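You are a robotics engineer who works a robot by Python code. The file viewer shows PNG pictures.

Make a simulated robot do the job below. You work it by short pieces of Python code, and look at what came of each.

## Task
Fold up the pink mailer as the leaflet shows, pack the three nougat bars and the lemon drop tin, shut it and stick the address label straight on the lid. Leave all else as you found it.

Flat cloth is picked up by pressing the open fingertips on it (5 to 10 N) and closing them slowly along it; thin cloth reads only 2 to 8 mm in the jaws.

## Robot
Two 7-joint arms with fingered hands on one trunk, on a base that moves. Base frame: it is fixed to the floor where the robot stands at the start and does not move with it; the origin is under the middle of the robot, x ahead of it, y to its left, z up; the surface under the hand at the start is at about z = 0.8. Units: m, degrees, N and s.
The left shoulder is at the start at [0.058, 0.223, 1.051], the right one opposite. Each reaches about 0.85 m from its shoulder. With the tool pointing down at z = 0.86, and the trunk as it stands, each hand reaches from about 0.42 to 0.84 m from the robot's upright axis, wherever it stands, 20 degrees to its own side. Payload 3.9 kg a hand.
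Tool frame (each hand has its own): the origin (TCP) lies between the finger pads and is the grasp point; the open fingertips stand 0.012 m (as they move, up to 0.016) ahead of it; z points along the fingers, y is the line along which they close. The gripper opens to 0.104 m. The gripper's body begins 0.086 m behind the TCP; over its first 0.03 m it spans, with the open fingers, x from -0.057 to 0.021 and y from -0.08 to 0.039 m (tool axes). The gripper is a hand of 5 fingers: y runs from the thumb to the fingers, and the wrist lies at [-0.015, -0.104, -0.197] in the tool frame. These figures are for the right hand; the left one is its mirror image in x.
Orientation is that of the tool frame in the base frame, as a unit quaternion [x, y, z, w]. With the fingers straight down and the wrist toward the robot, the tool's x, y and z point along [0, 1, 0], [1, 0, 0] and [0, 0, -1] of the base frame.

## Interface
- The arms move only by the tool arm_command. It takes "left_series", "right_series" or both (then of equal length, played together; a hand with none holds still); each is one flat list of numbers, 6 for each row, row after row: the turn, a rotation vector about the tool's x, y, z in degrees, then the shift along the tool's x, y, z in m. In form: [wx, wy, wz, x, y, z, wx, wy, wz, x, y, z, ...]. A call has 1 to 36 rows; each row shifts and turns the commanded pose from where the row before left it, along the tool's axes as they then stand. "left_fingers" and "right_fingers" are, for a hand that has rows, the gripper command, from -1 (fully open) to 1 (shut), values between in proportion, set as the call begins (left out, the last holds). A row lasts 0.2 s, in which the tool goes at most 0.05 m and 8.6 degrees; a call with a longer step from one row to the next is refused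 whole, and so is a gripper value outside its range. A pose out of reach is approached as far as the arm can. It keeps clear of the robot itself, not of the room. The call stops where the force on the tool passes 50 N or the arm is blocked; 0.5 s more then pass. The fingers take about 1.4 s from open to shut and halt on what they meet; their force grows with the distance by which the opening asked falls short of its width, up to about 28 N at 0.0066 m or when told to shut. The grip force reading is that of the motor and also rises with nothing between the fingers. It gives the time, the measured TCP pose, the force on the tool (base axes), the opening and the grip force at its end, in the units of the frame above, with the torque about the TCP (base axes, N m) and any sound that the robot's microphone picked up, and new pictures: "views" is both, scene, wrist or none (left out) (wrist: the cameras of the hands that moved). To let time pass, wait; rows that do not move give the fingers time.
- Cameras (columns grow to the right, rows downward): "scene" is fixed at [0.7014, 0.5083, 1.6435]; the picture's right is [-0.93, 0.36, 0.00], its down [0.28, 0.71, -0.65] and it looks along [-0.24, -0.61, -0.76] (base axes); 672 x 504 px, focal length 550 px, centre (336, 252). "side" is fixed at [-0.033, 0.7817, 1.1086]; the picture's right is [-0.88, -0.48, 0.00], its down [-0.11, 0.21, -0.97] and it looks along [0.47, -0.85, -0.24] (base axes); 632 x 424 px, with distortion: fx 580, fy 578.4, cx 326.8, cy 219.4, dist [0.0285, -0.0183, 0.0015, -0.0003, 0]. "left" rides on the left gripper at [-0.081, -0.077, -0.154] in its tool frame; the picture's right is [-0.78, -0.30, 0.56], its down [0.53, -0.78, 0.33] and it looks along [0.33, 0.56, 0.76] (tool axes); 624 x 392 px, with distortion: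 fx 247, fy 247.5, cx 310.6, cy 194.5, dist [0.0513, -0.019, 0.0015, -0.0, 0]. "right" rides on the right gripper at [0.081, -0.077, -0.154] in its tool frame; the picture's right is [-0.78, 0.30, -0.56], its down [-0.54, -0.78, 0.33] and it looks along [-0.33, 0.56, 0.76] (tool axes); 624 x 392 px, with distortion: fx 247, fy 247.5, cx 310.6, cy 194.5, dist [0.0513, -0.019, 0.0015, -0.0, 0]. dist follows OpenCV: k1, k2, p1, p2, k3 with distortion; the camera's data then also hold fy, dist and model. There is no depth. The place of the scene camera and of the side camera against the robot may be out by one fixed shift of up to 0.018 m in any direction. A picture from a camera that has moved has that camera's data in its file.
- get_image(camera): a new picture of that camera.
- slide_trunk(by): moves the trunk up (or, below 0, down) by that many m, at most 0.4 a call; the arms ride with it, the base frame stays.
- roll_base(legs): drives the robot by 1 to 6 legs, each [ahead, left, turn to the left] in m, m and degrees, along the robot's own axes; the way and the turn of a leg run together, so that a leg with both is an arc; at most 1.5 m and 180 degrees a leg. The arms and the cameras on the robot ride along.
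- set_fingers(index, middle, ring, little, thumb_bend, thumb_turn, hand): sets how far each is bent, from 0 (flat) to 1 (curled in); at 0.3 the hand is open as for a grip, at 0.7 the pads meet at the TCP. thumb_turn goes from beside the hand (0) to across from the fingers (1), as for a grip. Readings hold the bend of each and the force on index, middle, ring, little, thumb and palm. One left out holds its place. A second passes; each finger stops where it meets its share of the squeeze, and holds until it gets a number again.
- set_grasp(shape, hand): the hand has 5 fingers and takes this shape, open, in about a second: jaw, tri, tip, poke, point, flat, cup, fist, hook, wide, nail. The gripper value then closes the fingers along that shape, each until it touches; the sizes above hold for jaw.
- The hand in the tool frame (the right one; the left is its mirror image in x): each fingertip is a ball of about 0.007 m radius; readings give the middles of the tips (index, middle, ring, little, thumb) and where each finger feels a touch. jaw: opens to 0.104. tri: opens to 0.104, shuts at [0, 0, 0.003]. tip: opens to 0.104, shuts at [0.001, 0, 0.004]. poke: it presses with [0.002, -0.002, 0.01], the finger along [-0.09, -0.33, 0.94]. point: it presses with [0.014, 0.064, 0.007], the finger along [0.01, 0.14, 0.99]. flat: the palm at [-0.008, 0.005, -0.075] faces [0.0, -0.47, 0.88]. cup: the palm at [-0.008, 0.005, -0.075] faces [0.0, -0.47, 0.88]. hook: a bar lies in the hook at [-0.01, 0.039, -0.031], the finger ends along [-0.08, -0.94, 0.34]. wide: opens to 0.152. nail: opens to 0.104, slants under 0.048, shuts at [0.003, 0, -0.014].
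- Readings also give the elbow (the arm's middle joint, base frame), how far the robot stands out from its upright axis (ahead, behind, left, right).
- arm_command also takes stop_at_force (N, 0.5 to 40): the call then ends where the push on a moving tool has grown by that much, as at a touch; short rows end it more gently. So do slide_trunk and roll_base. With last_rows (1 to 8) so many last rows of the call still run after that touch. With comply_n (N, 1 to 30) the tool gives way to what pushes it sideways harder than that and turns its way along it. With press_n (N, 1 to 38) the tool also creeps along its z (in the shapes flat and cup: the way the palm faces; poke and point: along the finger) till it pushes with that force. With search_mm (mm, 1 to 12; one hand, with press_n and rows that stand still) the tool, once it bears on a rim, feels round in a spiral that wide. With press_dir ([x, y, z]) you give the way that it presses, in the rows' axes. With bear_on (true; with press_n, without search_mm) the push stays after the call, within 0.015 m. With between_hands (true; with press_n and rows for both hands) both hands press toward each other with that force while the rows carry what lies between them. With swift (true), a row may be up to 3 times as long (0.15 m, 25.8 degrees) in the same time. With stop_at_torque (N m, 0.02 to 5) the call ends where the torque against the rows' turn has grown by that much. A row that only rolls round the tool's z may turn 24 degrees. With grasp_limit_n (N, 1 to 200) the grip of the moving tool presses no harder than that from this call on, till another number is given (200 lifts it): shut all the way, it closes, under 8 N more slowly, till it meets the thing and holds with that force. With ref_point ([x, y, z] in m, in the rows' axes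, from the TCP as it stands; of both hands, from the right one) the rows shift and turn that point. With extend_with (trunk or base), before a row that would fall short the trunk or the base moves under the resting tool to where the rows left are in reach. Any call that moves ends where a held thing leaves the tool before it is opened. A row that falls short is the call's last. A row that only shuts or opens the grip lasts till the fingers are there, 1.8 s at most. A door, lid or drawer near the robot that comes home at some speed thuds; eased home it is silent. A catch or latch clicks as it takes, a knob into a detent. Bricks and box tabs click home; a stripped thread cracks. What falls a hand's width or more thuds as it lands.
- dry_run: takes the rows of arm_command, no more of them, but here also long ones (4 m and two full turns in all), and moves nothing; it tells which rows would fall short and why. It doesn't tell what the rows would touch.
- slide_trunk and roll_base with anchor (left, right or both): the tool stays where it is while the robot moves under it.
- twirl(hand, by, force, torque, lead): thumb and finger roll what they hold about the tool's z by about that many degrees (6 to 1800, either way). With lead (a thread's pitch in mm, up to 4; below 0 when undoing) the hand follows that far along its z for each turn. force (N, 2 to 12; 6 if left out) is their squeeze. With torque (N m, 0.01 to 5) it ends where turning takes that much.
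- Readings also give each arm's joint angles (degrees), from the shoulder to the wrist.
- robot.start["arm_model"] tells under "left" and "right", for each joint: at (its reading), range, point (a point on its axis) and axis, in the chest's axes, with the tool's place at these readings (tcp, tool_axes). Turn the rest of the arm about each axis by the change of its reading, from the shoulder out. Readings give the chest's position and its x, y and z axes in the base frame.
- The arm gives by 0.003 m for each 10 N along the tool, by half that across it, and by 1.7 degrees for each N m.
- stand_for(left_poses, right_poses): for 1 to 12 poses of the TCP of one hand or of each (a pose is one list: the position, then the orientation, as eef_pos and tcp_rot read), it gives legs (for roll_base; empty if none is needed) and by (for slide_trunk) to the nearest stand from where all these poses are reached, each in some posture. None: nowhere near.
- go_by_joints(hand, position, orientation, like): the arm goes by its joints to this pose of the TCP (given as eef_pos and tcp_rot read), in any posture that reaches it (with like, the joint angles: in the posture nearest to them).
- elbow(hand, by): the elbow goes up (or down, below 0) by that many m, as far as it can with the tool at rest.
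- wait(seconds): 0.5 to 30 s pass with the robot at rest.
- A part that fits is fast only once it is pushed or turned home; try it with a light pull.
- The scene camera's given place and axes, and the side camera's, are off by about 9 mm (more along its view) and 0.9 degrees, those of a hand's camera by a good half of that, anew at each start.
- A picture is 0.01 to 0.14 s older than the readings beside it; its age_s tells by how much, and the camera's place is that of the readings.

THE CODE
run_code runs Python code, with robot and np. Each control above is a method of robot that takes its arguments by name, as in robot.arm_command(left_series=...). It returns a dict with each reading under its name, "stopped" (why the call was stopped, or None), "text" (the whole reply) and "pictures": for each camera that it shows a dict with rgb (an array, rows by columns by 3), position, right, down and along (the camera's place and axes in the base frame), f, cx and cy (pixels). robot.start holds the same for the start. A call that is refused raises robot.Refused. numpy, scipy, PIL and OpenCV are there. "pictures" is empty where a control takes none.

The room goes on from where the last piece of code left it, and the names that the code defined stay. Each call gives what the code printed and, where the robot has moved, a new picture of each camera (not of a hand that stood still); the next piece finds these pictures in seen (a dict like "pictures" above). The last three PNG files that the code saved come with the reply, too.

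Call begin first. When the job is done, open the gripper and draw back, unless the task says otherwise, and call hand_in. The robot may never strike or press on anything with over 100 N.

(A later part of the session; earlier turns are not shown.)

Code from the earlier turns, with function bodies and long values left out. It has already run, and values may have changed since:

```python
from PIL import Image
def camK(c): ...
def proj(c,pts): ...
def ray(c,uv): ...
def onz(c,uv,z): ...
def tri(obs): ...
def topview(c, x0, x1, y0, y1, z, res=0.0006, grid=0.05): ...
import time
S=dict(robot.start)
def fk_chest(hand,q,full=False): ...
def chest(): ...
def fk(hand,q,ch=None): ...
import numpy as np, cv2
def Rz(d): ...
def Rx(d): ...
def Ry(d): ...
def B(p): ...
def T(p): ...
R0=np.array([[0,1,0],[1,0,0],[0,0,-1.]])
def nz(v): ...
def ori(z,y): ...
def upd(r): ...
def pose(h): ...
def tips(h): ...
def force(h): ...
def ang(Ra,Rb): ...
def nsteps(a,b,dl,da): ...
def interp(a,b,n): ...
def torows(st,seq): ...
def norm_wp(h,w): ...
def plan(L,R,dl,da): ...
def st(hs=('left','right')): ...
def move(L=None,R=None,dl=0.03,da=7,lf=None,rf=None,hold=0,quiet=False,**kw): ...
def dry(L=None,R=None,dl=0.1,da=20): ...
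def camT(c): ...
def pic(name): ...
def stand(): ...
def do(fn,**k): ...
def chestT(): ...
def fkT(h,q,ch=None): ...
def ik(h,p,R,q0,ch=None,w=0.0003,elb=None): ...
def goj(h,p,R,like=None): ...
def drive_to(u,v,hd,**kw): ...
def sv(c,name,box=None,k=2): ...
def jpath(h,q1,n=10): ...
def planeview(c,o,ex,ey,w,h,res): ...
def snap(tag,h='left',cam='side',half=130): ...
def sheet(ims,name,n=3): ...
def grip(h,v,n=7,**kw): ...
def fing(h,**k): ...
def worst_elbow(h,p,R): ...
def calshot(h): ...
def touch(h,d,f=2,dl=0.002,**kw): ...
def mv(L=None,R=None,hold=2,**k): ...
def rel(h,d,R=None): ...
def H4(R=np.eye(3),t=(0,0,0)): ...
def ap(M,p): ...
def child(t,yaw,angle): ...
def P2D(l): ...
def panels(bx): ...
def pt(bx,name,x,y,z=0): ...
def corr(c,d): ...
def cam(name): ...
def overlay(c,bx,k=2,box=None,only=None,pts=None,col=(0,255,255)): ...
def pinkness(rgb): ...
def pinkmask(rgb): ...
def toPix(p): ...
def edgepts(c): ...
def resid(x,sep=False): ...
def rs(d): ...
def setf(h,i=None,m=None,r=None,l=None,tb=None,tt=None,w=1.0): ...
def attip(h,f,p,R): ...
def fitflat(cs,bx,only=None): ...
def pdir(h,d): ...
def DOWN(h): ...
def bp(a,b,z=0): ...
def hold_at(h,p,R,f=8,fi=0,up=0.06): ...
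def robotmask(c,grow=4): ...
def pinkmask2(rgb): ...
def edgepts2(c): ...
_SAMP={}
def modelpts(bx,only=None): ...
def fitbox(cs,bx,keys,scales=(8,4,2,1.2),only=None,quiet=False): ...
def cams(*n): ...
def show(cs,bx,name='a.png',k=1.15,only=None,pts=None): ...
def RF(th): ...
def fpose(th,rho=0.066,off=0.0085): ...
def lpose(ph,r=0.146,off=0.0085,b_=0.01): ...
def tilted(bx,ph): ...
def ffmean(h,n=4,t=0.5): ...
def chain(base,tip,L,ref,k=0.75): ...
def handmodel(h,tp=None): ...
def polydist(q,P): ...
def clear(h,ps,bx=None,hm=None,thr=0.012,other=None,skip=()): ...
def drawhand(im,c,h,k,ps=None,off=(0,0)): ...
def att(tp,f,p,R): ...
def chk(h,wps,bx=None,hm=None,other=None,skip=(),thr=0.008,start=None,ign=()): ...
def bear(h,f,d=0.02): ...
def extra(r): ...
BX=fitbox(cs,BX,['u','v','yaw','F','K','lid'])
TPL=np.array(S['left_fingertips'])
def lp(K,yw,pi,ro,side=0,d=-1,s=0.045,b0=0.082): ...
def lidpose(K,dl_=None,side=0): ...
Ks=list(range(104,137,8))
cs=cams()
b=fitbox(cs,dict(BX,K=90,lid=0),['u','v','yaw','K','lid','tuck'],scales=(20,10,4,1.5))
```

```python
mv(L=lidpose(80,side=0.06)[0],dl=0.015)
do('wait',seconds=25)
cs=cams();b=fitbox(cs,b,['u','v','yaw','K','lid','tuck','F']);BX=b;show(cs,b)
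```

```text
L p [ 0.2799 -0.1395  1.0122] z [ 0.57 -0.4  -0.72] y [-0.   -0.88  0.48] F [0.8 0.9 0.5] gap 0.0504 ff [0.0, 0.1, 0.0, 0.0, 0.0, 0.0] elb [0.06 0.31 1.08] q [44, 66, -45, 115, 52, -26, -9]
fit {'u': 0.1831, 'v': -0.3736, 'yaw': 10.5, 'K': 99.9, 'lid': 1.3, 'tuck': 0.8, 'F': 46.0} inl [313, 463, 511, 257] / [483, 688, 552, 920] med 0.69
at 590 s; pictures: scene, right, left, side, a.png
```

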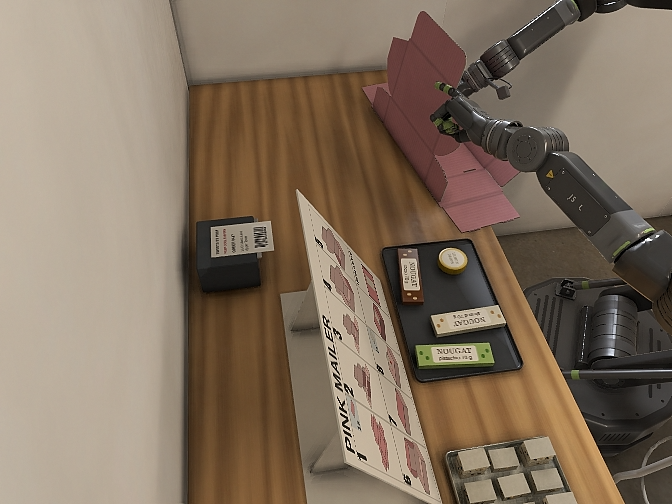

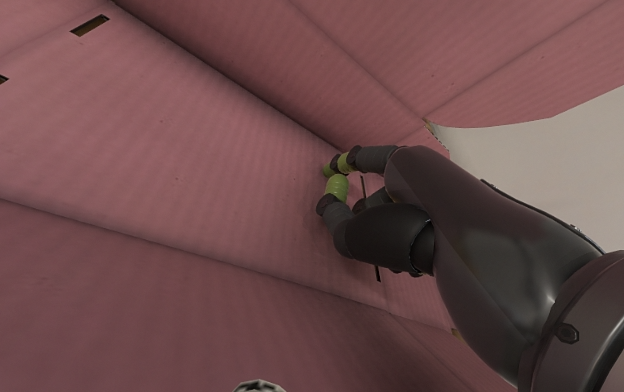

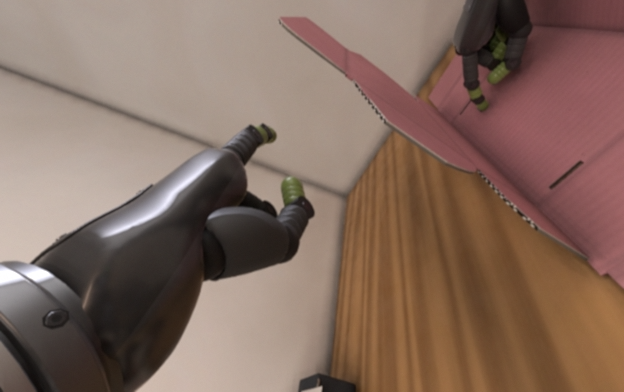

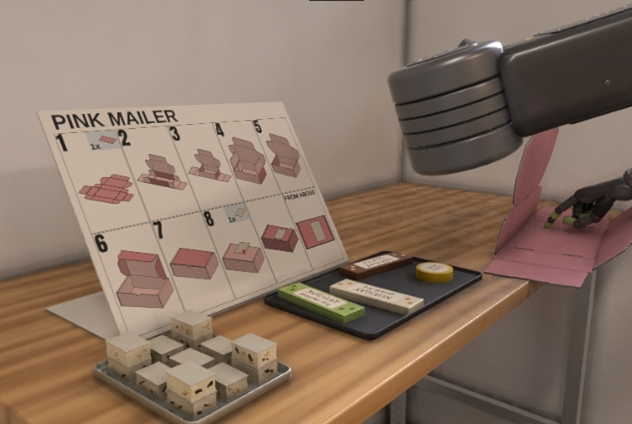

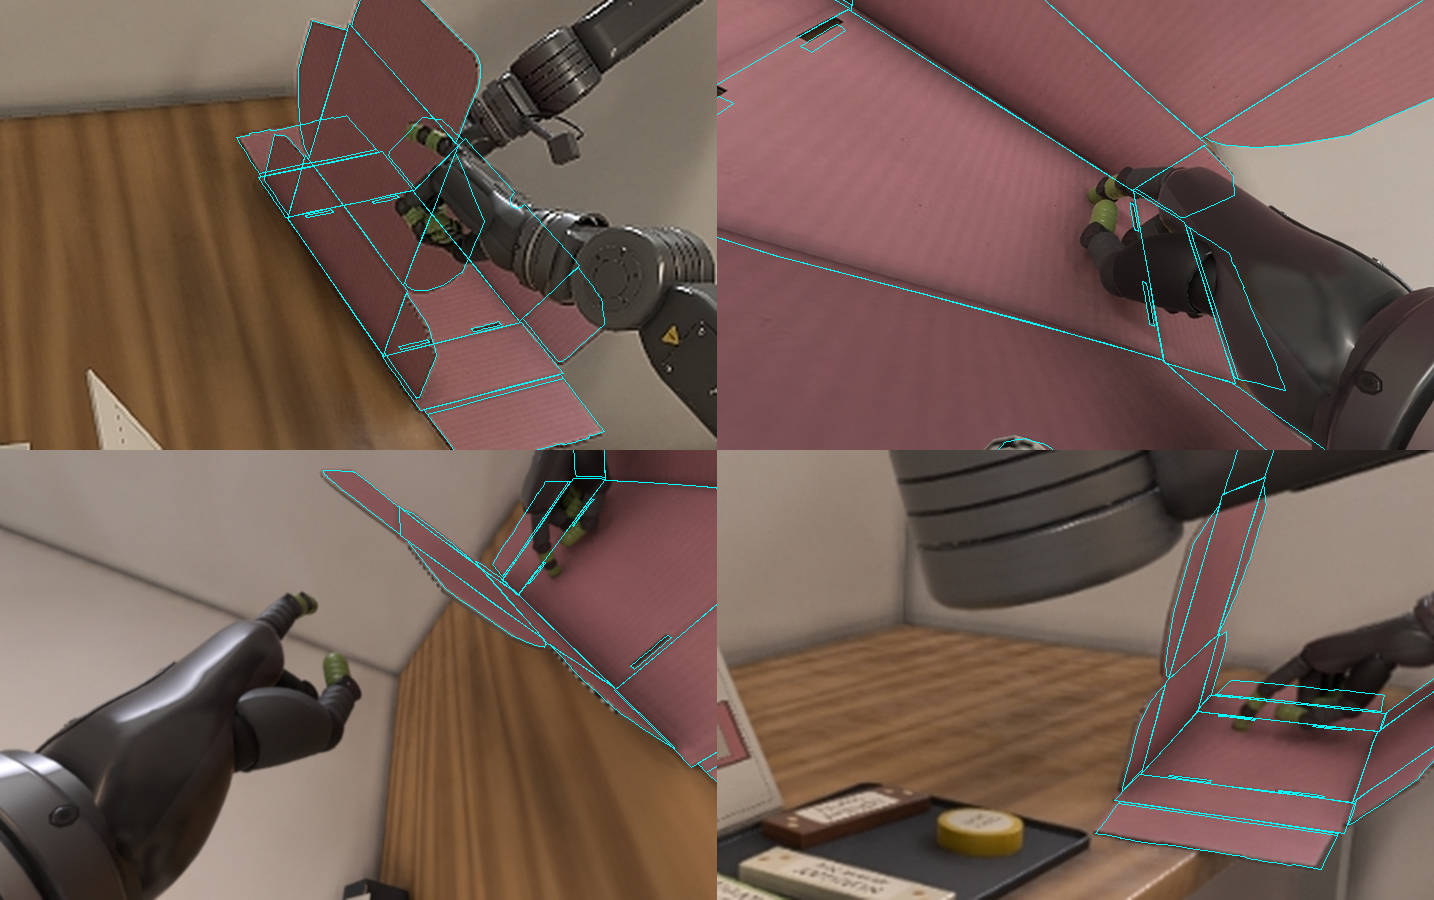

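```python
def lpf(K,d=-5,side=0):
    b_=dict(BX,K=K,lid=d);R=Rz(-50)@Ry(5)@Rx(15)@Ry(-33.5)@R0
    return att(TPL,0,pt(b_,'tuck',0.04,0.06+side,0.0085),R),b_
w=[lidpose(82,side=0.11)[0],lpf(108,0,side=0.13)[0],lpf(108,0)[0]]
chk('left',w,BX,other=pose('right'))
chk('left',[lpf(K)[0] for K in(95,85,75,65)],[lpf(K)[1] for K in(95,85,75,65)],other=pose('right'),start=w[-1],ign=('indexD',),skip=('tuck',))
```

```text
wp 1 ik 0.04 elb  []
chk left see above
 wp 3 ik 0.0 elb  [(6, 'thumbD', 'lid'), (7, 'thumbD', 'wL')]
chk left see above
at 590 s; pictures: none, as the robot has not moved
```

```python
def lpf(K,d=-5,side=0):
    b_=dict(BX,K=K,lid=d);R=Rz(-68)@Ry(5)@Rx(5)@Ry(-33.5)@R0
    return att(TPL,0,pt(b_,'tuck',0.048,0.08+side,0.0085),R),b_
w=[lpf(110,0,side=0.065)[0],lpf(110,0)[0]]
ok=chk('left',w,BX,other=pose('right'),thr=0.005)
chk('left',[lpf(K)[0] for K in(95,85,75,65)],[lpf(K)[1] for K in(95,85,75,65)],other=pose('right'),start=w[-1],ign=('indexD',),skip=('tuck',),thr=0.002)
```

```text
chk left ok
chk left ok
at 590 s; pictures: none, as the robot has not moved
```

```python
mv(L=w,dl=0.015)
mv(L=[lpf(K)[0] for K in range(104,79,-4)],dl=0.012);print(ffmean('left',4,1.0))
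cs=cams();b=fitbox(cs,dict(BX,K=78,lid=-4),['u','v','yaw','K','lid','tuck'],scales=(15,8,3,1.5))
mv(L=[lpf(K)[0] for K in range(85,111,5)],dl=0.015);do('wait',seconds=3)
cs=cams();b=fitbox(cs,dict(BX,K=94,lid=0),['u','v','yaw','K','lid','tuck'],scales=(20,10,4,1.5));show(cs,b,'b.png')
```

```text
L p [ 0.1351 -0.2238  0.9861] z [ 0.24 -0.41 -0.88] y [ 0.28 -0.84  0.47] F [0.2 0.5 0.2] gap 0.0504 ff [0.1, 0.0, 0.0, 0.0, 0.0, 0.1] elb [0.07 0.23 1.  ] q [40, 46, -43, 129, 34, -55, 26]
  err left [ 0.0019  0.0012 -0.0028] 0.3
L p [ 0.2877 -0.1973  1.0028] z [ 0.24 -0.42 -0.87] y [ 0.28 -0.83  0.48] F [-0.4 -0.4 -0.3] gap 0.0504 ff [0.3, 0.0, 0.0, 0.0, 0.0, 0.1] elb [0.1  0.24 1.05] q [51, 52, -43, 102, 66, -41, -3]
  err left [-0.0019 -0.0013 -0.0004] 0.4
[0.18 0.02 0.05 0.02 0.   0.02]
fit {'u': 0.1835, 'v': -0.3732, 'yaw': 10.3, 'K': 78.7, 'lid': -2.7, 'tuck': 1.5} inl [343, 481, 606, 192] / [516, 600, 785, 858] med 0.69
L p [ 0.1494 -0.2233  0.9961] z [ 0.25 -0.41 -0.88] y [ 0.29 -0.83  0.47] F [ 0.2 -0.6  0.9] gap 0.0503 ff [0.0, 0.0, 0.0, 0.0, 0.0, 0.0] elb [0.08 0.23 1.01] q [42, 48, -43, 128, 37, -54, 26]
fit {'u': 0.1844, 'v': -0.3722, 'yaw': 10.1, 'K': 85.6, 'lid': -1.7, 'tuck': -1.4} inl [393, 502, 623, 147] / [561, 735, 871, 801] med 0.74
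at 608 s; pictures: scene, left, side, b.png
```

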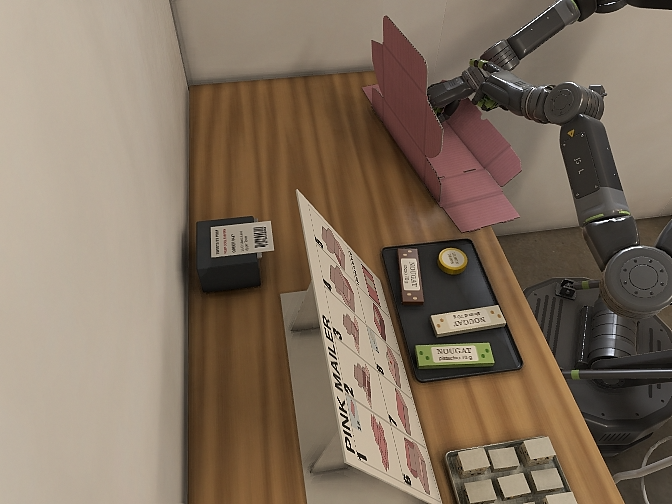

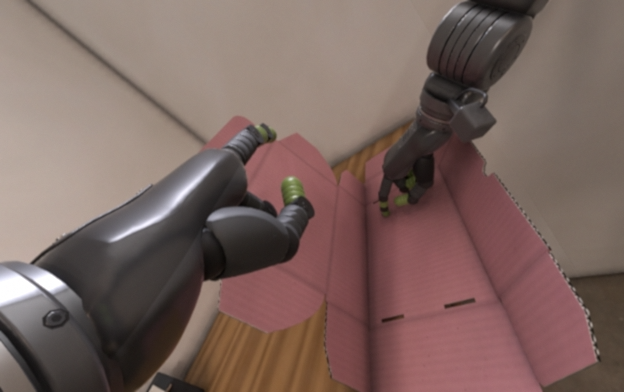

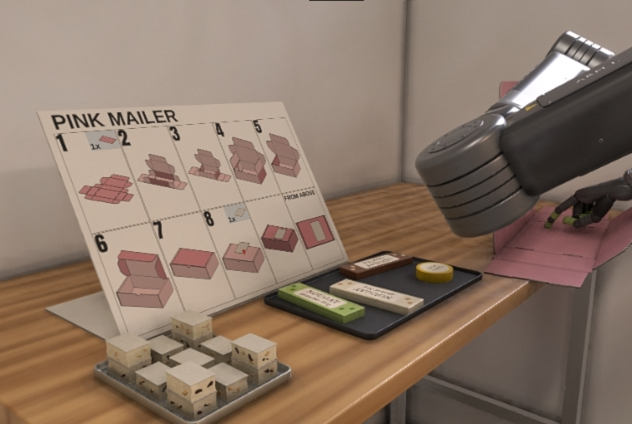

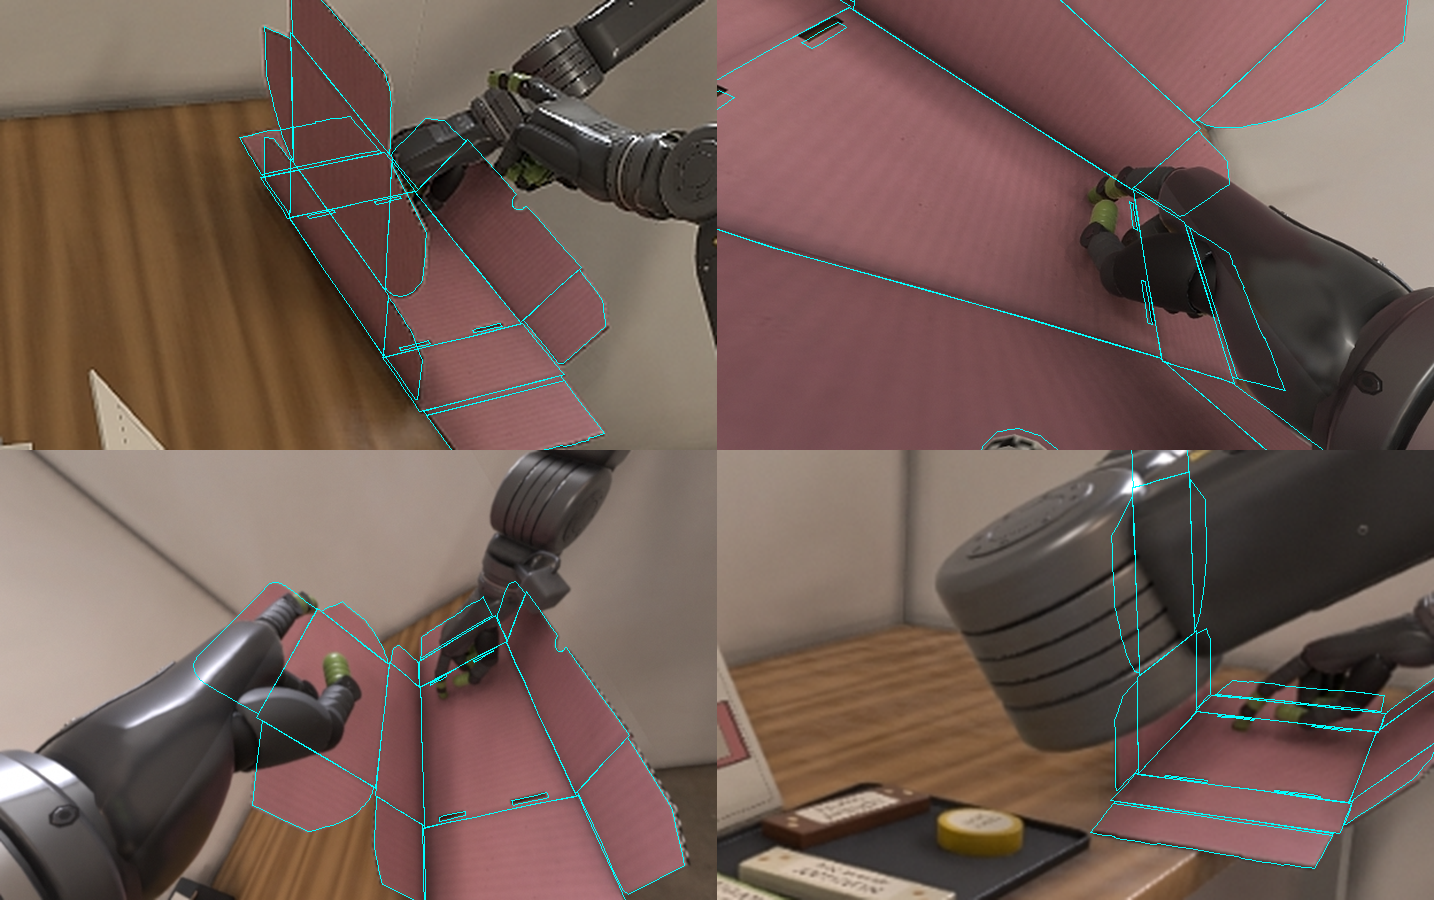

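```python
BX=b
do('set_grasp',shape='poke',hand='left');do('wait',seconds=1.5)
QL=Rz(-72)@R0
w=[attip('left',0,bp(-0.01,0.10,0.17),Rz(-70)@Ry(-10)@R0),attip('left',0,bp(0.0,0.035,0.10),QL),attip('left',0,bp(0.0,0.035,0.02),QL)]
chk('left',w,BX,other=pose('right'))
print(clear('left',attip('left',0,bp(0.0,0.035,0.009),QL),dict(BX,F=124),thr=0.02,skip=('table','base')))
```

```text
chk left ok
[(12, 'thumbB', 'F'), (14, 'thumbP', 'F')]
at 611 s; pictures: scene, right, left, side
```

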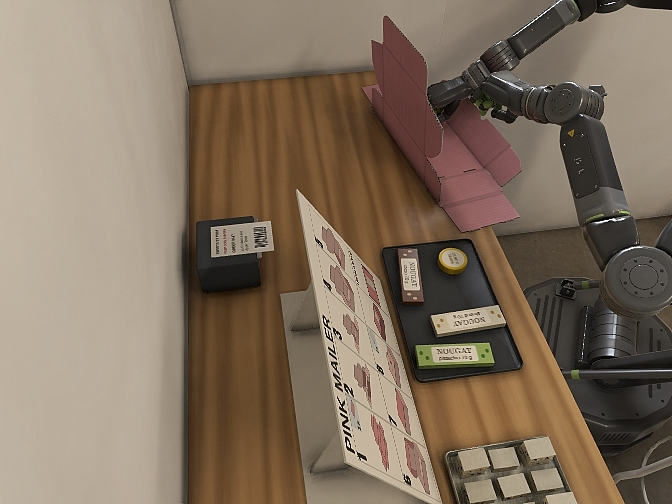

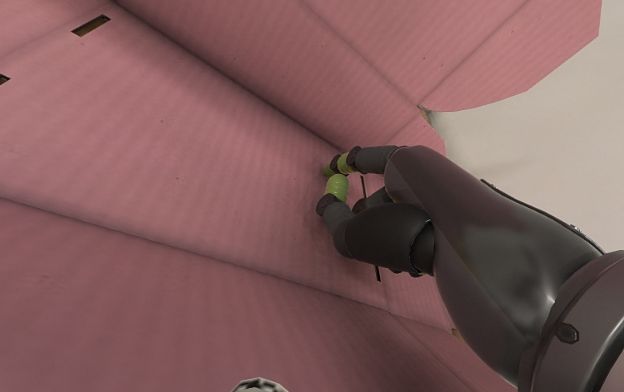

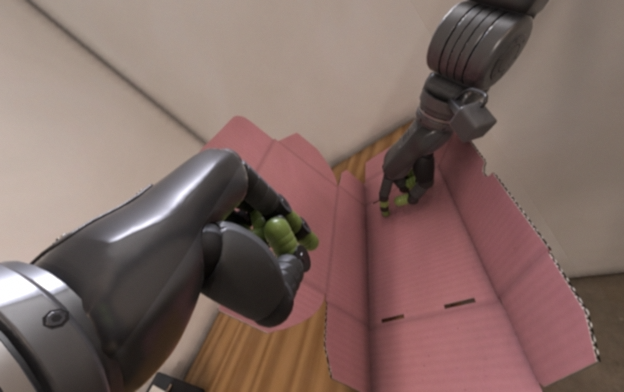

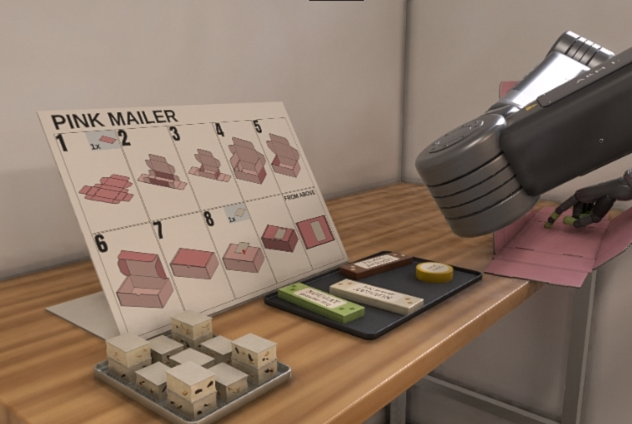

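```python
mv(L=w,dl=0.02);bear('left',18)
def unbear(h,d=(0,0,0.045)):
    mv(**{'L' if h=='left' else 'R':rel(h,d)},dl=0.012,quiet=True)
unbear('right',(-0.01,0,0.05))
w=[rel('right',[-0.04,0,0.06]),attip('right',0,bp(-0.19,-0.03,0.12),Rz(0)@Ry(-30)@R0)]
chk('right',w,BX,other=pose('left'));mv(R=w,dl=0.02)
setf('right',i=0.0,w=1.5)
cs=cams();BX=fitbox(cs,BX,['u','v','yaw','K','lid','F'])
def RF(th): return Rz(5)@Ry(-35+max(0,th-70)*0.45)@R0
def fpose(th,rho=0.053,off=0.0085): return attip('right',0,pt(dict(BX,F=th),'F',rho,-0.02,-off),RF(th))
w=[(fpose(30)[0]+[-0.04,0,0],RF(30)),fpose(33)]
chk('right',w,BX,other=pose('left'))
ths=[45,60,75,90,105,115,125];chk('right',[fpose(t) for t in ths],[dict(BX,F=t) for t in ths],other=pose('left'),start=w[-1],ign=('indexD','indexM'))
```

```text
L p [ 0.1798 -0.3357  0.8247] z [ 0.01  0.   -1.  ] y [ 0.31 -0.95  0.  ] F [ 0.3 -0.2 -0.4] gap 0.0 ff [0.0, 0.0, 0.1, 0.0, 0.1, 0.1] elb [0.09 0.06 0.99] q [55, 19, -59, 80, 47, -61, 8]
STOPPED stopped in row 10 (left hand): the force on the tool changed by as much as was asked; the commanded pose now lies on the row's line, as far along as the tool got
L p [ 0.1792 -0.3407  0.8122] z [ 0.01 -0.01 -1.  ] y [ 0.31 -0.95  0.02] F [ 2.1 -0.6 16.4] gap 0.0 ff [16.2, 0.0, 0.0, 0.1, 0.0, 0.0] elb [0.08 0.06 0.99] q [54, 18, -59, 78, 46, -58, 7]
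  err left [ 0.0006 -0.004  -0.0024] 0.9
chk right ok
R p [-0.0511 -0.4499  0.8913] z [ 0.5  -0.   -0.87] y [ 0.87 -0.    0.5 ] F [ 0.  -0.2 -0.3] gap 0.0 ff [0.0, 0.0, 0.1, 0.1, 0.0, 0.0] elb [-0.5  -0.58  1.11] q [50, 76, -81, 129, -13, -25, 84]
right bend [0.0, 1.0, 1.0, 1.0, 0.99, 0.87] [[0.0116, 0.0979, -0.0263], [-0.0099, -0.0071, -0.0577], [-0.0251, -0.0096, -0.0637], [-0.0369, -0.0097, -0.066], [0.0175, 0.0312, -0.0263]]
fit {'u': 0.1859, 'v': -0.3718, 'yaw': 10.3, 'K': 87.7, 'lid': -4.4, 'F': 44.2} inl [434, 1072, 690, 249] / [720, 1123, 1101, 900] med 0.85
chk right ok
chk right ok
at 628 s; pictures: scene, right, left, side
```

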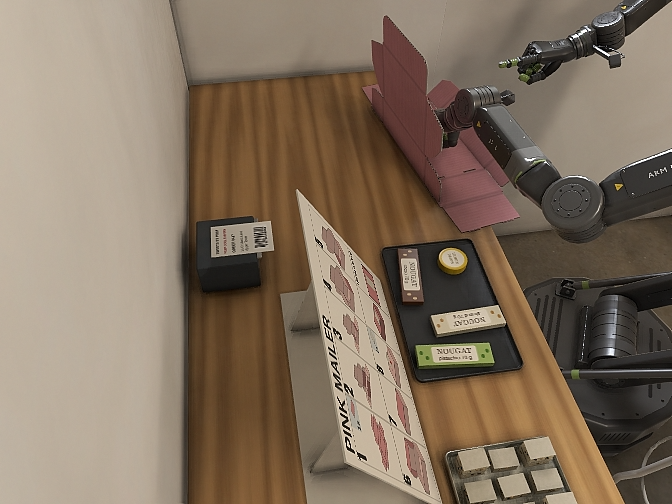

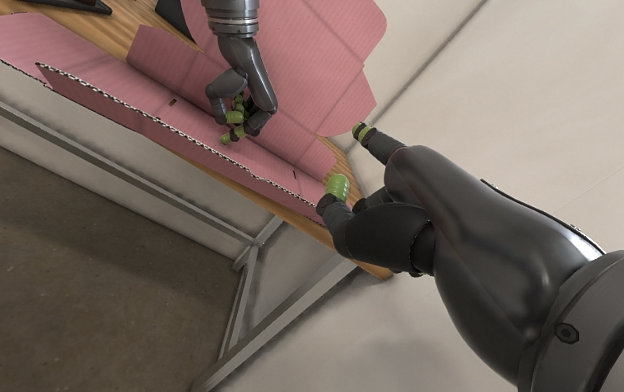

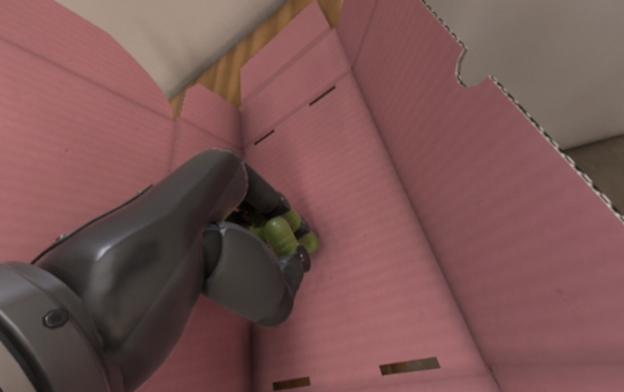

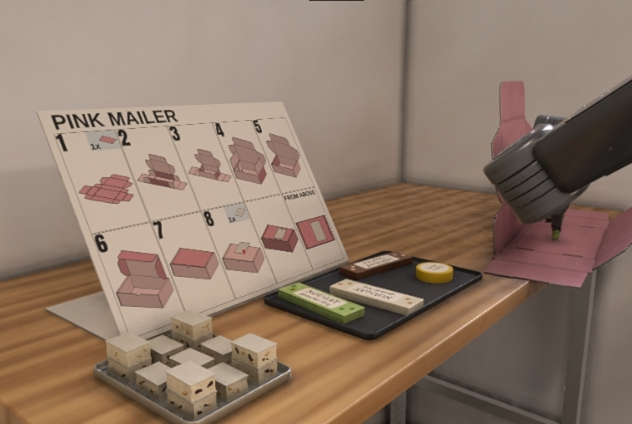

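```python
mv(R=w,dl=0.02)
for t0,t1 in((35,70),(75,100),(105,122)):
    mv(R=[fpose(t) for t in np.linspace(t0,t1,6)],dl=0.005,quiet=True);print(t1,force('right').round(1),S['right_finger forces'],force('left').round(1))
    cs=cams();b=fitbox(cs,dict(BX,F=t1-3),['u','v','yaw','F'],scales=(15,8,3,1.5))
show(cs,b)
```

```text
R p [-0.0074 -0.391   0.7454] z [ 0.57  0.05 -0.82] y [0.82 0.07 0.57] F [ 0.3  0.4 -0.8] gap 0.0524 ff [0.0, 0.0, 0.1, 0.0, 0.0, 0.0] elb [-0.45 -0.53  0.99] q [27, 52, -74, 104, -63, -21, 113]
70 [-3.2 -1.1 -0.3] [3.9, 0.0, 0.0, 0.0, 0.0, 0.0] [ 4.6 -5.9 17.2]
fit {'u': 0.1838, 'v': -0.3715, 'yaw': 10.5, 'F': 66.5} inl [448, 496, 876, 272] / [726, 572, 1262, 888] med 0.81
100 [-1.9 -1.1  0.1] [5.4, 0.0, 0.0, 0.1, 0.0, 0.1] [ 2.7 -2.5 17.9]
fit {'u': 0.1819, 'v': -0.369, 'yaw': 10.5, 'F': 107.9} inl [622, 372, 911, 257] / [835, 442, 1208, 847] med 0.74
122 [-3.5  0.7  3.2] [3.8, 0.0, 0.1, 0.0, 0.1, 0.1] [ 2.3 -3.5 18. ]
fit {'u': 0.1825, 'v': -0.3696, 'yaw': 10.5, 'F': 123.0} inl [514, 303, 570, 262] / [793, 344, 917, 867] med 0.59
at 640 s; pictures: scene, right, left, side, a.png
```

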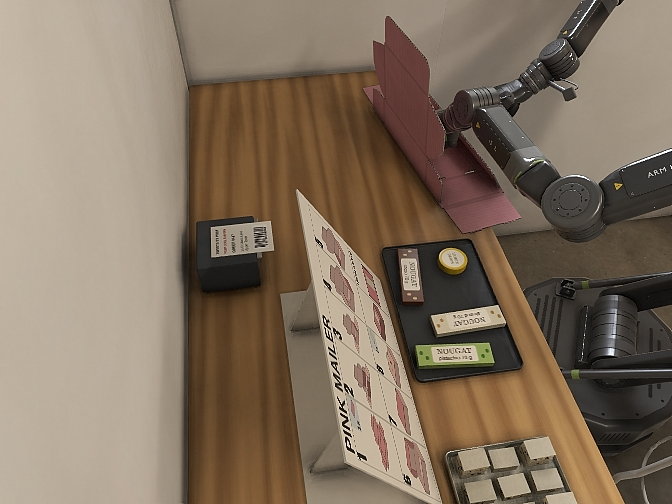

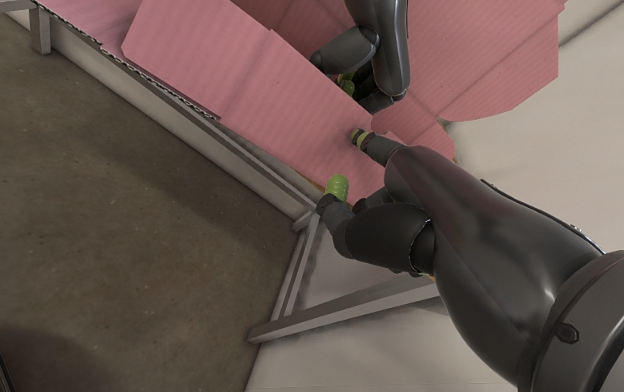

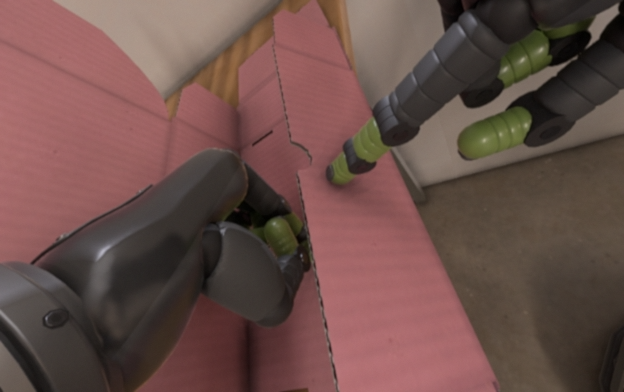

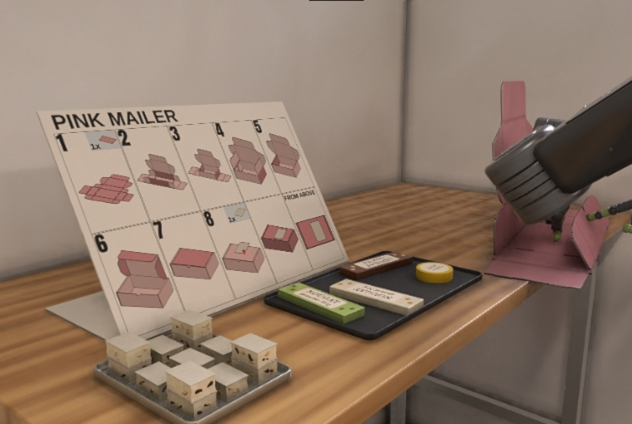

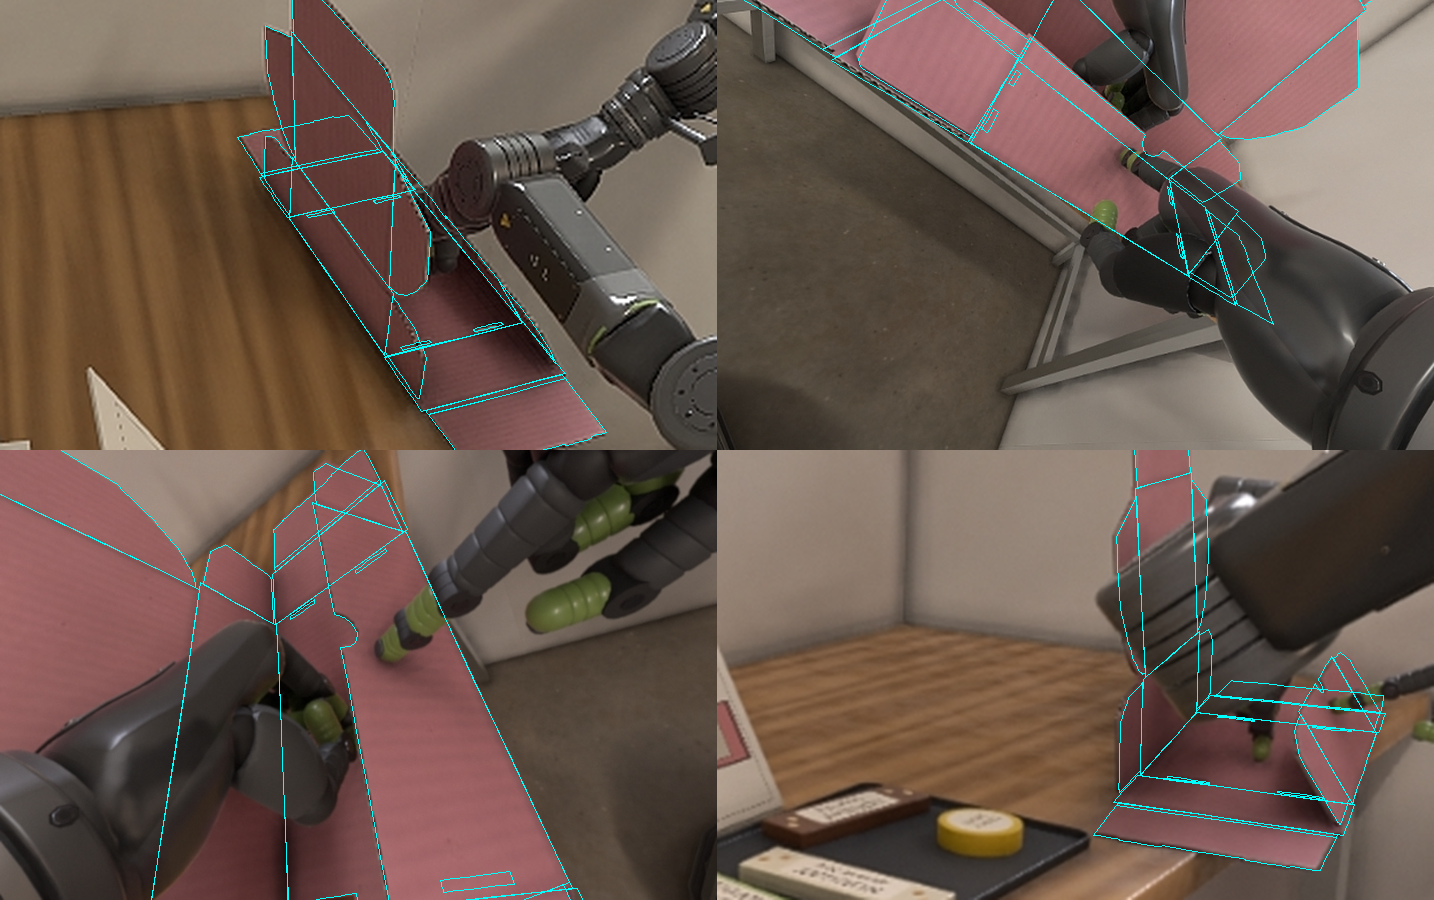

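```python
BX.update(u=b['u'],v=b['v'],yaw=b['yaw'])
print(ffmean('right',4,2.0))
mv(R=[fpose(t) for t in np.linspace(118,70,7)],dl=0.008);do('wait',seconds=2)
cs=cams();b=fitbox(cs,dict(BX,F=96),['u','v','yaw','F','K','lid'],scales=(20,10,4,1.5));show(cs,b)
```

```text
[8.83 0.08 0.08 0.02 0.02 0.05]
R p [ 0.011  -0.3838  0.7686] z [ 0.55  0.05 -0.83] y [0.83 0.07 0.55] F [-0.2 -0.1 -0.4] gap 0.0501 ff [0.1, 0.0, 0.0, 0.1, 0.1, 0.1] elb [-0.43 -0.54  1.01] q [38, 52, -82, 108, -46, -25, 102]
  err right [-0.0029  0.0001 -0.0049] 1.6
fit {'u': 0.1881, 'v': -0.3674, 'yaw': 10.5, 'F': 89.4, 'K': 92.3, 'lid': -9.0} inl [578, 351, 745, 280] / [803, 419, 1266, 907] med 1.05
at 652 s; pictures: scene, right, side, a.png
```

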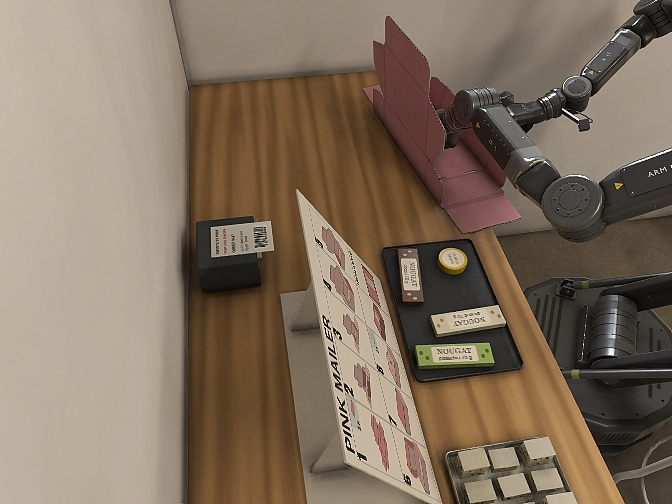

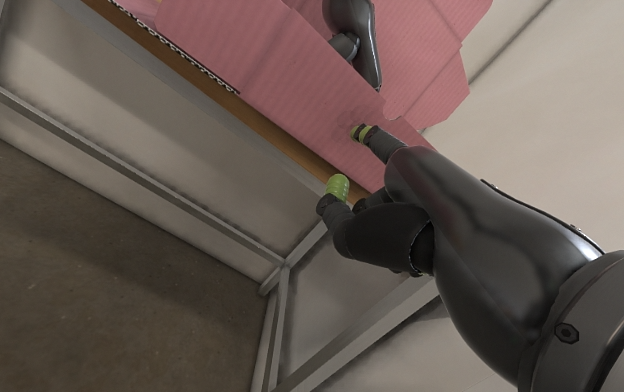

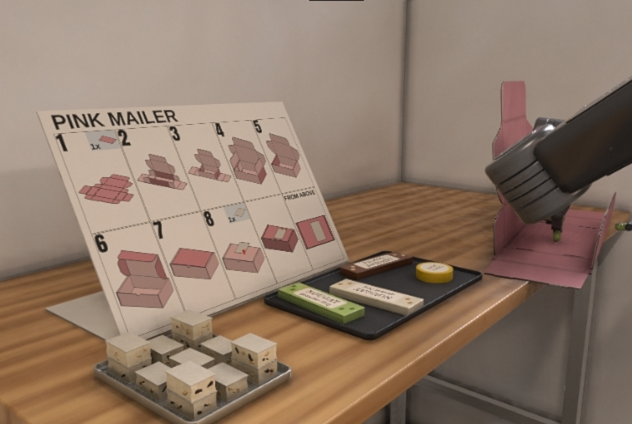

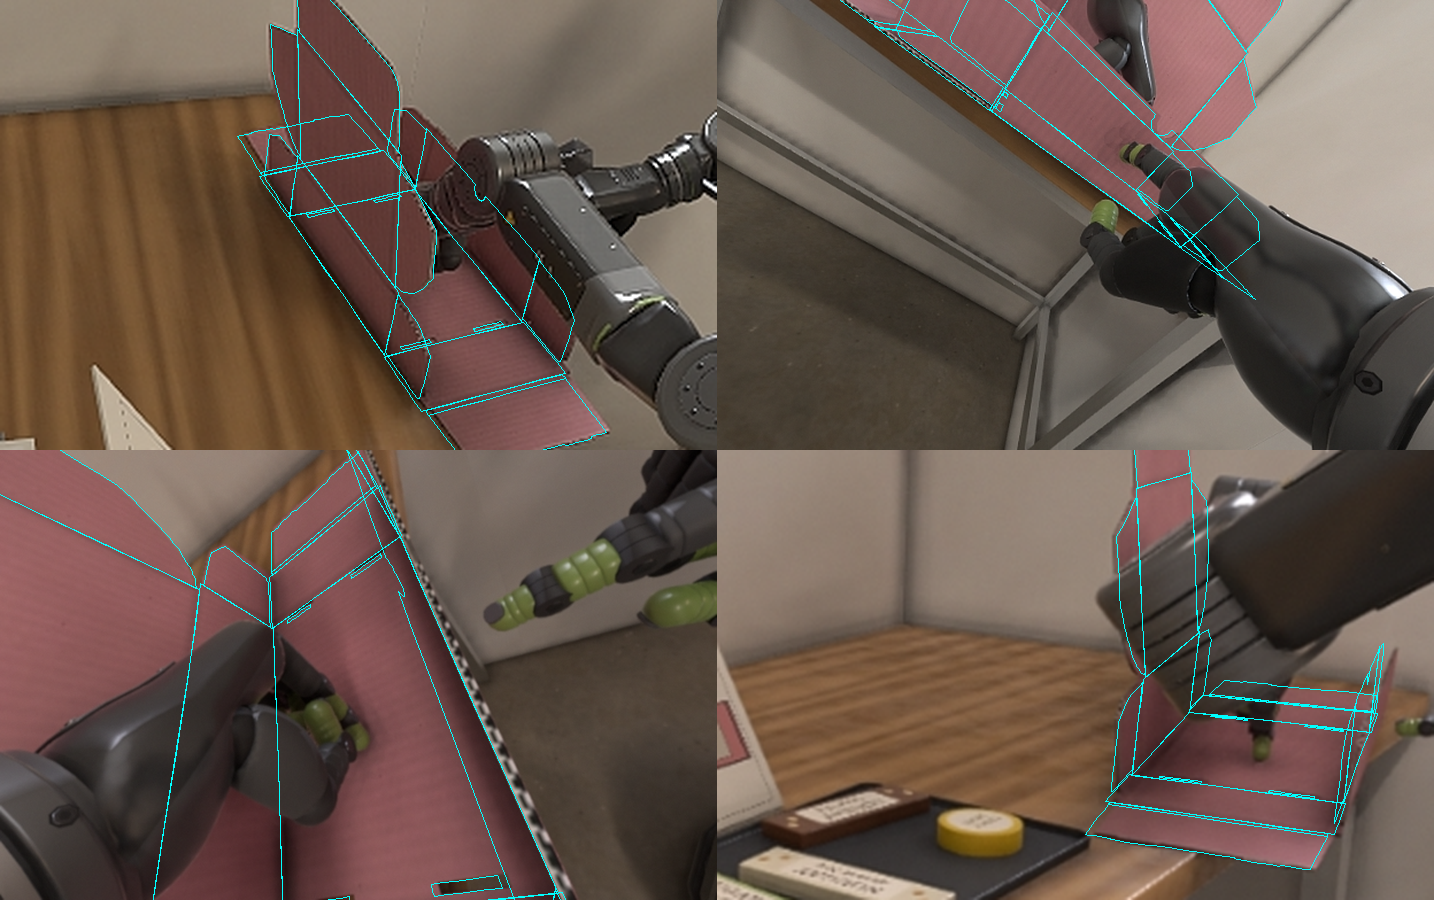

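```python
lib6=r'''
def rendermask(c,bx,sc=1):
    H,W=c['rgb'].shape[:2];m=np.zeros((H,W),np.uint8)
    K,d,R,p=camK(c)
    for n,(M,P) in panels(bx).items():
        Wp=ap(M,P);Q=np.concatenate([np.linspace(Wp[i],Wp[(i+1)%len(P)],10,endpoint=False) for i in range(len(P))])
        q=(Q-p)@R.T
        # clip to a view pyramid
        for nrm in([1,0,1.45],[-1,0,1.45],[0,1,0.95],[0,-1,0.95]):
            if len(q)<3: break
            s=q@np.array(nrm);
            if (s>=0).all(): continue
            o=[];q2=np.roll(q,-1,0);s2=np.roll(s,-1)
            for a,b,sa,sb in zip(q,q2,s,s2):
                if sa>=0:o.append(a)
                if (sa>=0)!=(sb>=0):o.append(a+(b-a)*sa/(sa-sb))
            q=np.array(o).reshape(-1,3)
        if len(q)<3: continue
        uv=proj(c,q@R+p)
        uv=uv[uv[:,0]>-5e3]
        if len(uv)>2: cv2.fillPoly(m,[np.round(uv*8).astype(np.int32)],1,shift=3)
    return m>0
def prep(c):
    if 'pm' not in c:
        c['pm']=pinkmask2(c['rgb']);c['ok']=~robotmask(c,2)
    return c
def silscore(cs,bx):
    t=0
    for c in cs:
        prep(c);m=rendermask(c,bx);w={'scene':6,'side':5}.get(c['name'],1)
        t+=w*(((m!=c['pm'])&c['ok']).sum())
    return t
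def scan(cs,bx,key,rng,step=2,quiet=False):
    xs=np.arange(rng[0],rng[1]+1e-9,step);s=np.array([silscore(cs,dict(bx,**{key:x})) for x in xs]);i=int(np.argmin(s))
    if not quiet: print('scan',key,round(float(xs[i]),4),'contrast',int(np.median(s)-s[i]))
    return dict(bx,**{key:float(xs[i])})
'''
open('lib6.py','w').write(lib6);exec(lib6)
t=time.time();b=scan(cs,BX,'F',(60,110));print(time.time()-t)
b=fitbox(cs,b,['u','v','yaw','F','K','lid'],scales=(3,1.5));show(cs,b)
sheet([Image.fromarray((np.dstack([c['pm'],rendermask(c,b),~c['ok']])*255).astype(np.uint8)).crop((0,0,624,392)) for c in cs],'b.png',2)
```

```text
scan F 92.0 contrast 1708
1.0821497440338135
fit {'u': 0.1852, 'v': -0.368, 'yaw': 10.6, 'F': 86.5, 'K': 90.0, 'lid': -6.6} inl [556, 350, 754, 278] / [803, 419, 1266, 907] med 0.97
at 652 s; pictures: a.png, b.png
```

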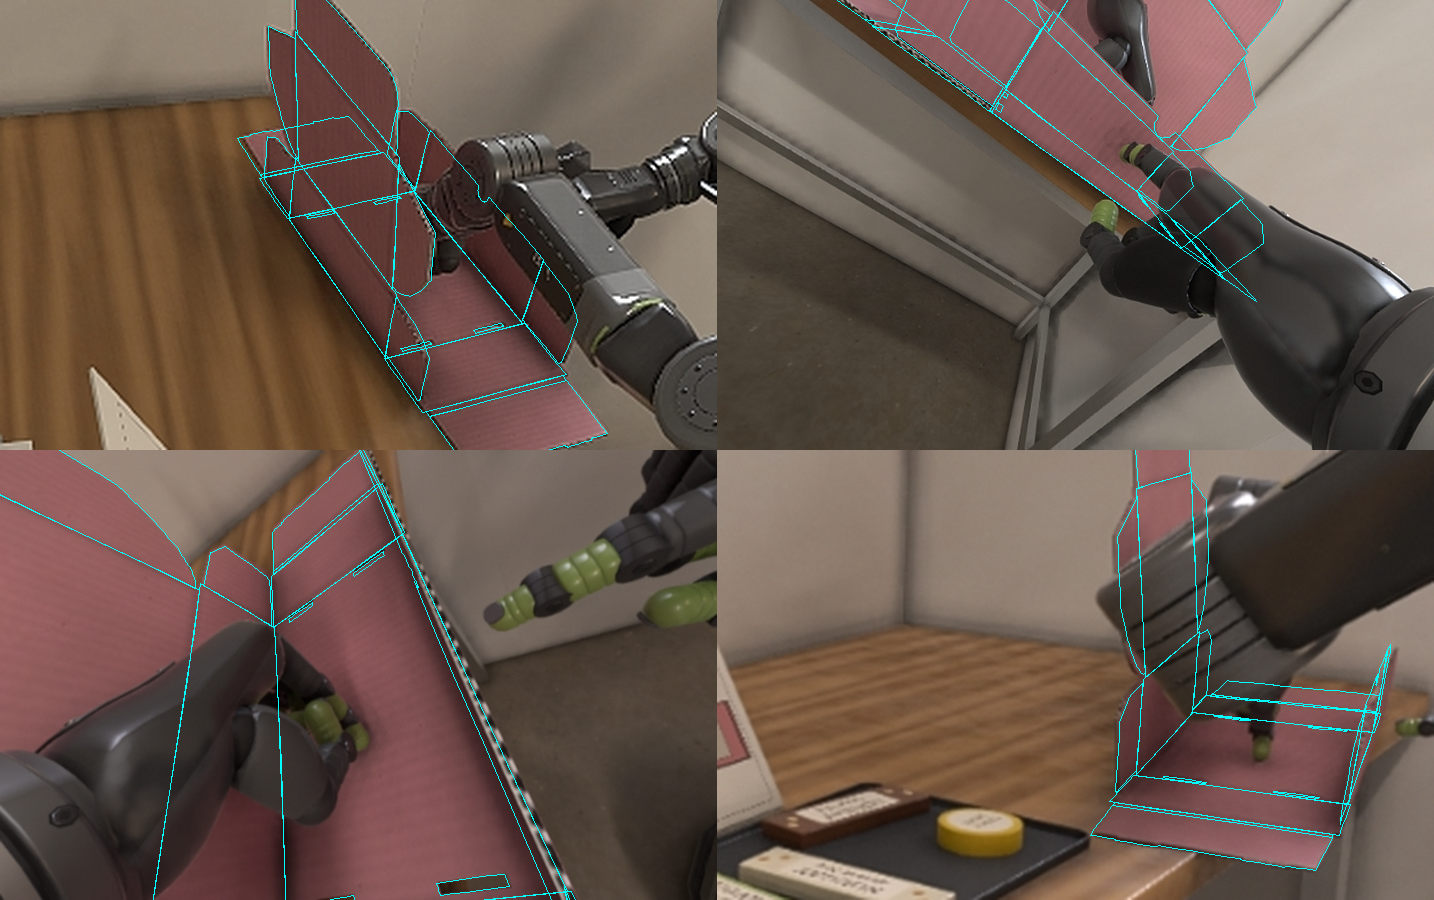

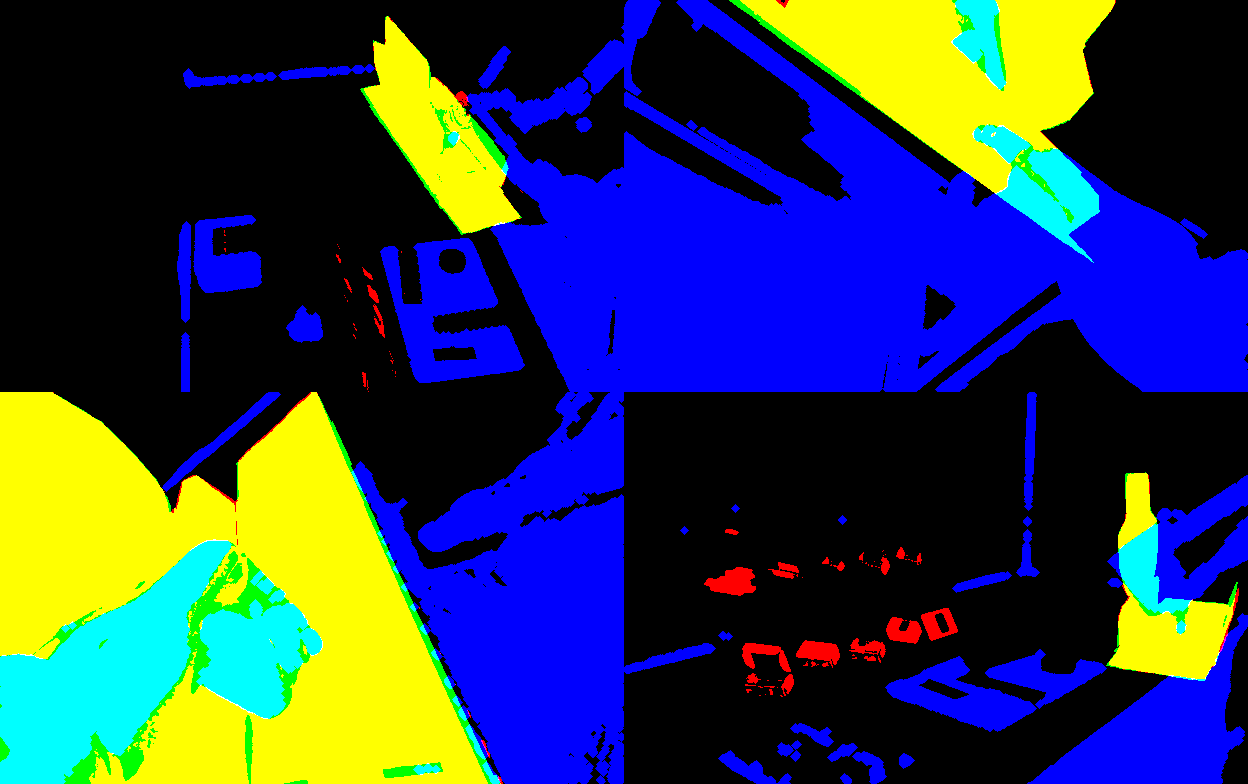

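```python
_mp=modelpts
HT=0.0013;ZB=0.8015;BX['z']=ZB
def modelpts(bx,only=None):
    ps=panels(bx);o=[];t=[];_mp(bx) if len(_SAMP)<17 else None
    for n,(M,P) in ps.items():
        if only is not None and n not in only: continue
        L,D=_SAMP[n]
        for s in(HT,-HT): o.append(ap(M,L+[0,0,s]));t.append(D@M[:3,:3].T)
    return np.concatenate(o),np.concatenate(t)
unbear('left',(0,0.0,0.05))
w=[rel('left',[-0.02,0.03,0.08]),([0.17,-0.15,0.98],Rz(-55)@Ry(-10)@R0)];chk('left',w,dict(BX,F=88),other=pose('right'));mv(L=w,dl=0.02)
w=[rel('right',[-0.04,0,0]),rel('right',[-0.04,-0.03,0.16]),([0.12,-0.47,1.0],Rz(0)@Ry(0)@R0)];chk('right',w,dict(BX,F=88),other=pose('left'));mv(R=w,dl=0.025)
cs=cams();b=fitbox(cs,dict(BX,F=85,K=86,lid=-2),['u','v','yaw','F','K','lid'],scales=(6,3,1.5));show(cs,b)
overlay(cs[1],b,k=2.2).save('b.png')
```

```text
chk left ok
L p [ 0.1704 -0.15    0.9801] z [ 0.1  -0.14 -0.99] y [ 0.56 -0.81  0.17] F [-0.6  0.1 -0.6] gap 0.0 ff [0.0, 0.0, 0.0, 0.0, 0.0, 0.0] elb [0.09 0.25 1.04] q [47, 53, -41, 127, 49, -74, 34]
chk right ok
R p [ 0.1187 -0.4719  0.9999] z [ 0.01 -0.   -1.  ] y [ 1.   -0.    0.01] F [-1.4  0.1  0.2] gap 0.0505 ff [0.0, 0.1, 0.1, 0.0, 0.1, 0.0] elb [-0.28 -0.57  1.23] q [103, 39, -105, 90, 83, -48, 26]
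  err right [-0.0013 -0.0019 -0.0001] 0.4
fit {'u': 0.1821, 'v': -0.3691, 'yaw': 10.3, 'F': 86.6, 'K': 85.2, 'lid': -0.6} inl [429, 961, 642, 220] / [597, 980, 693, 897] med 0.36
at 664 s; pictures: scene, right, left, side, a.png, b.png
```

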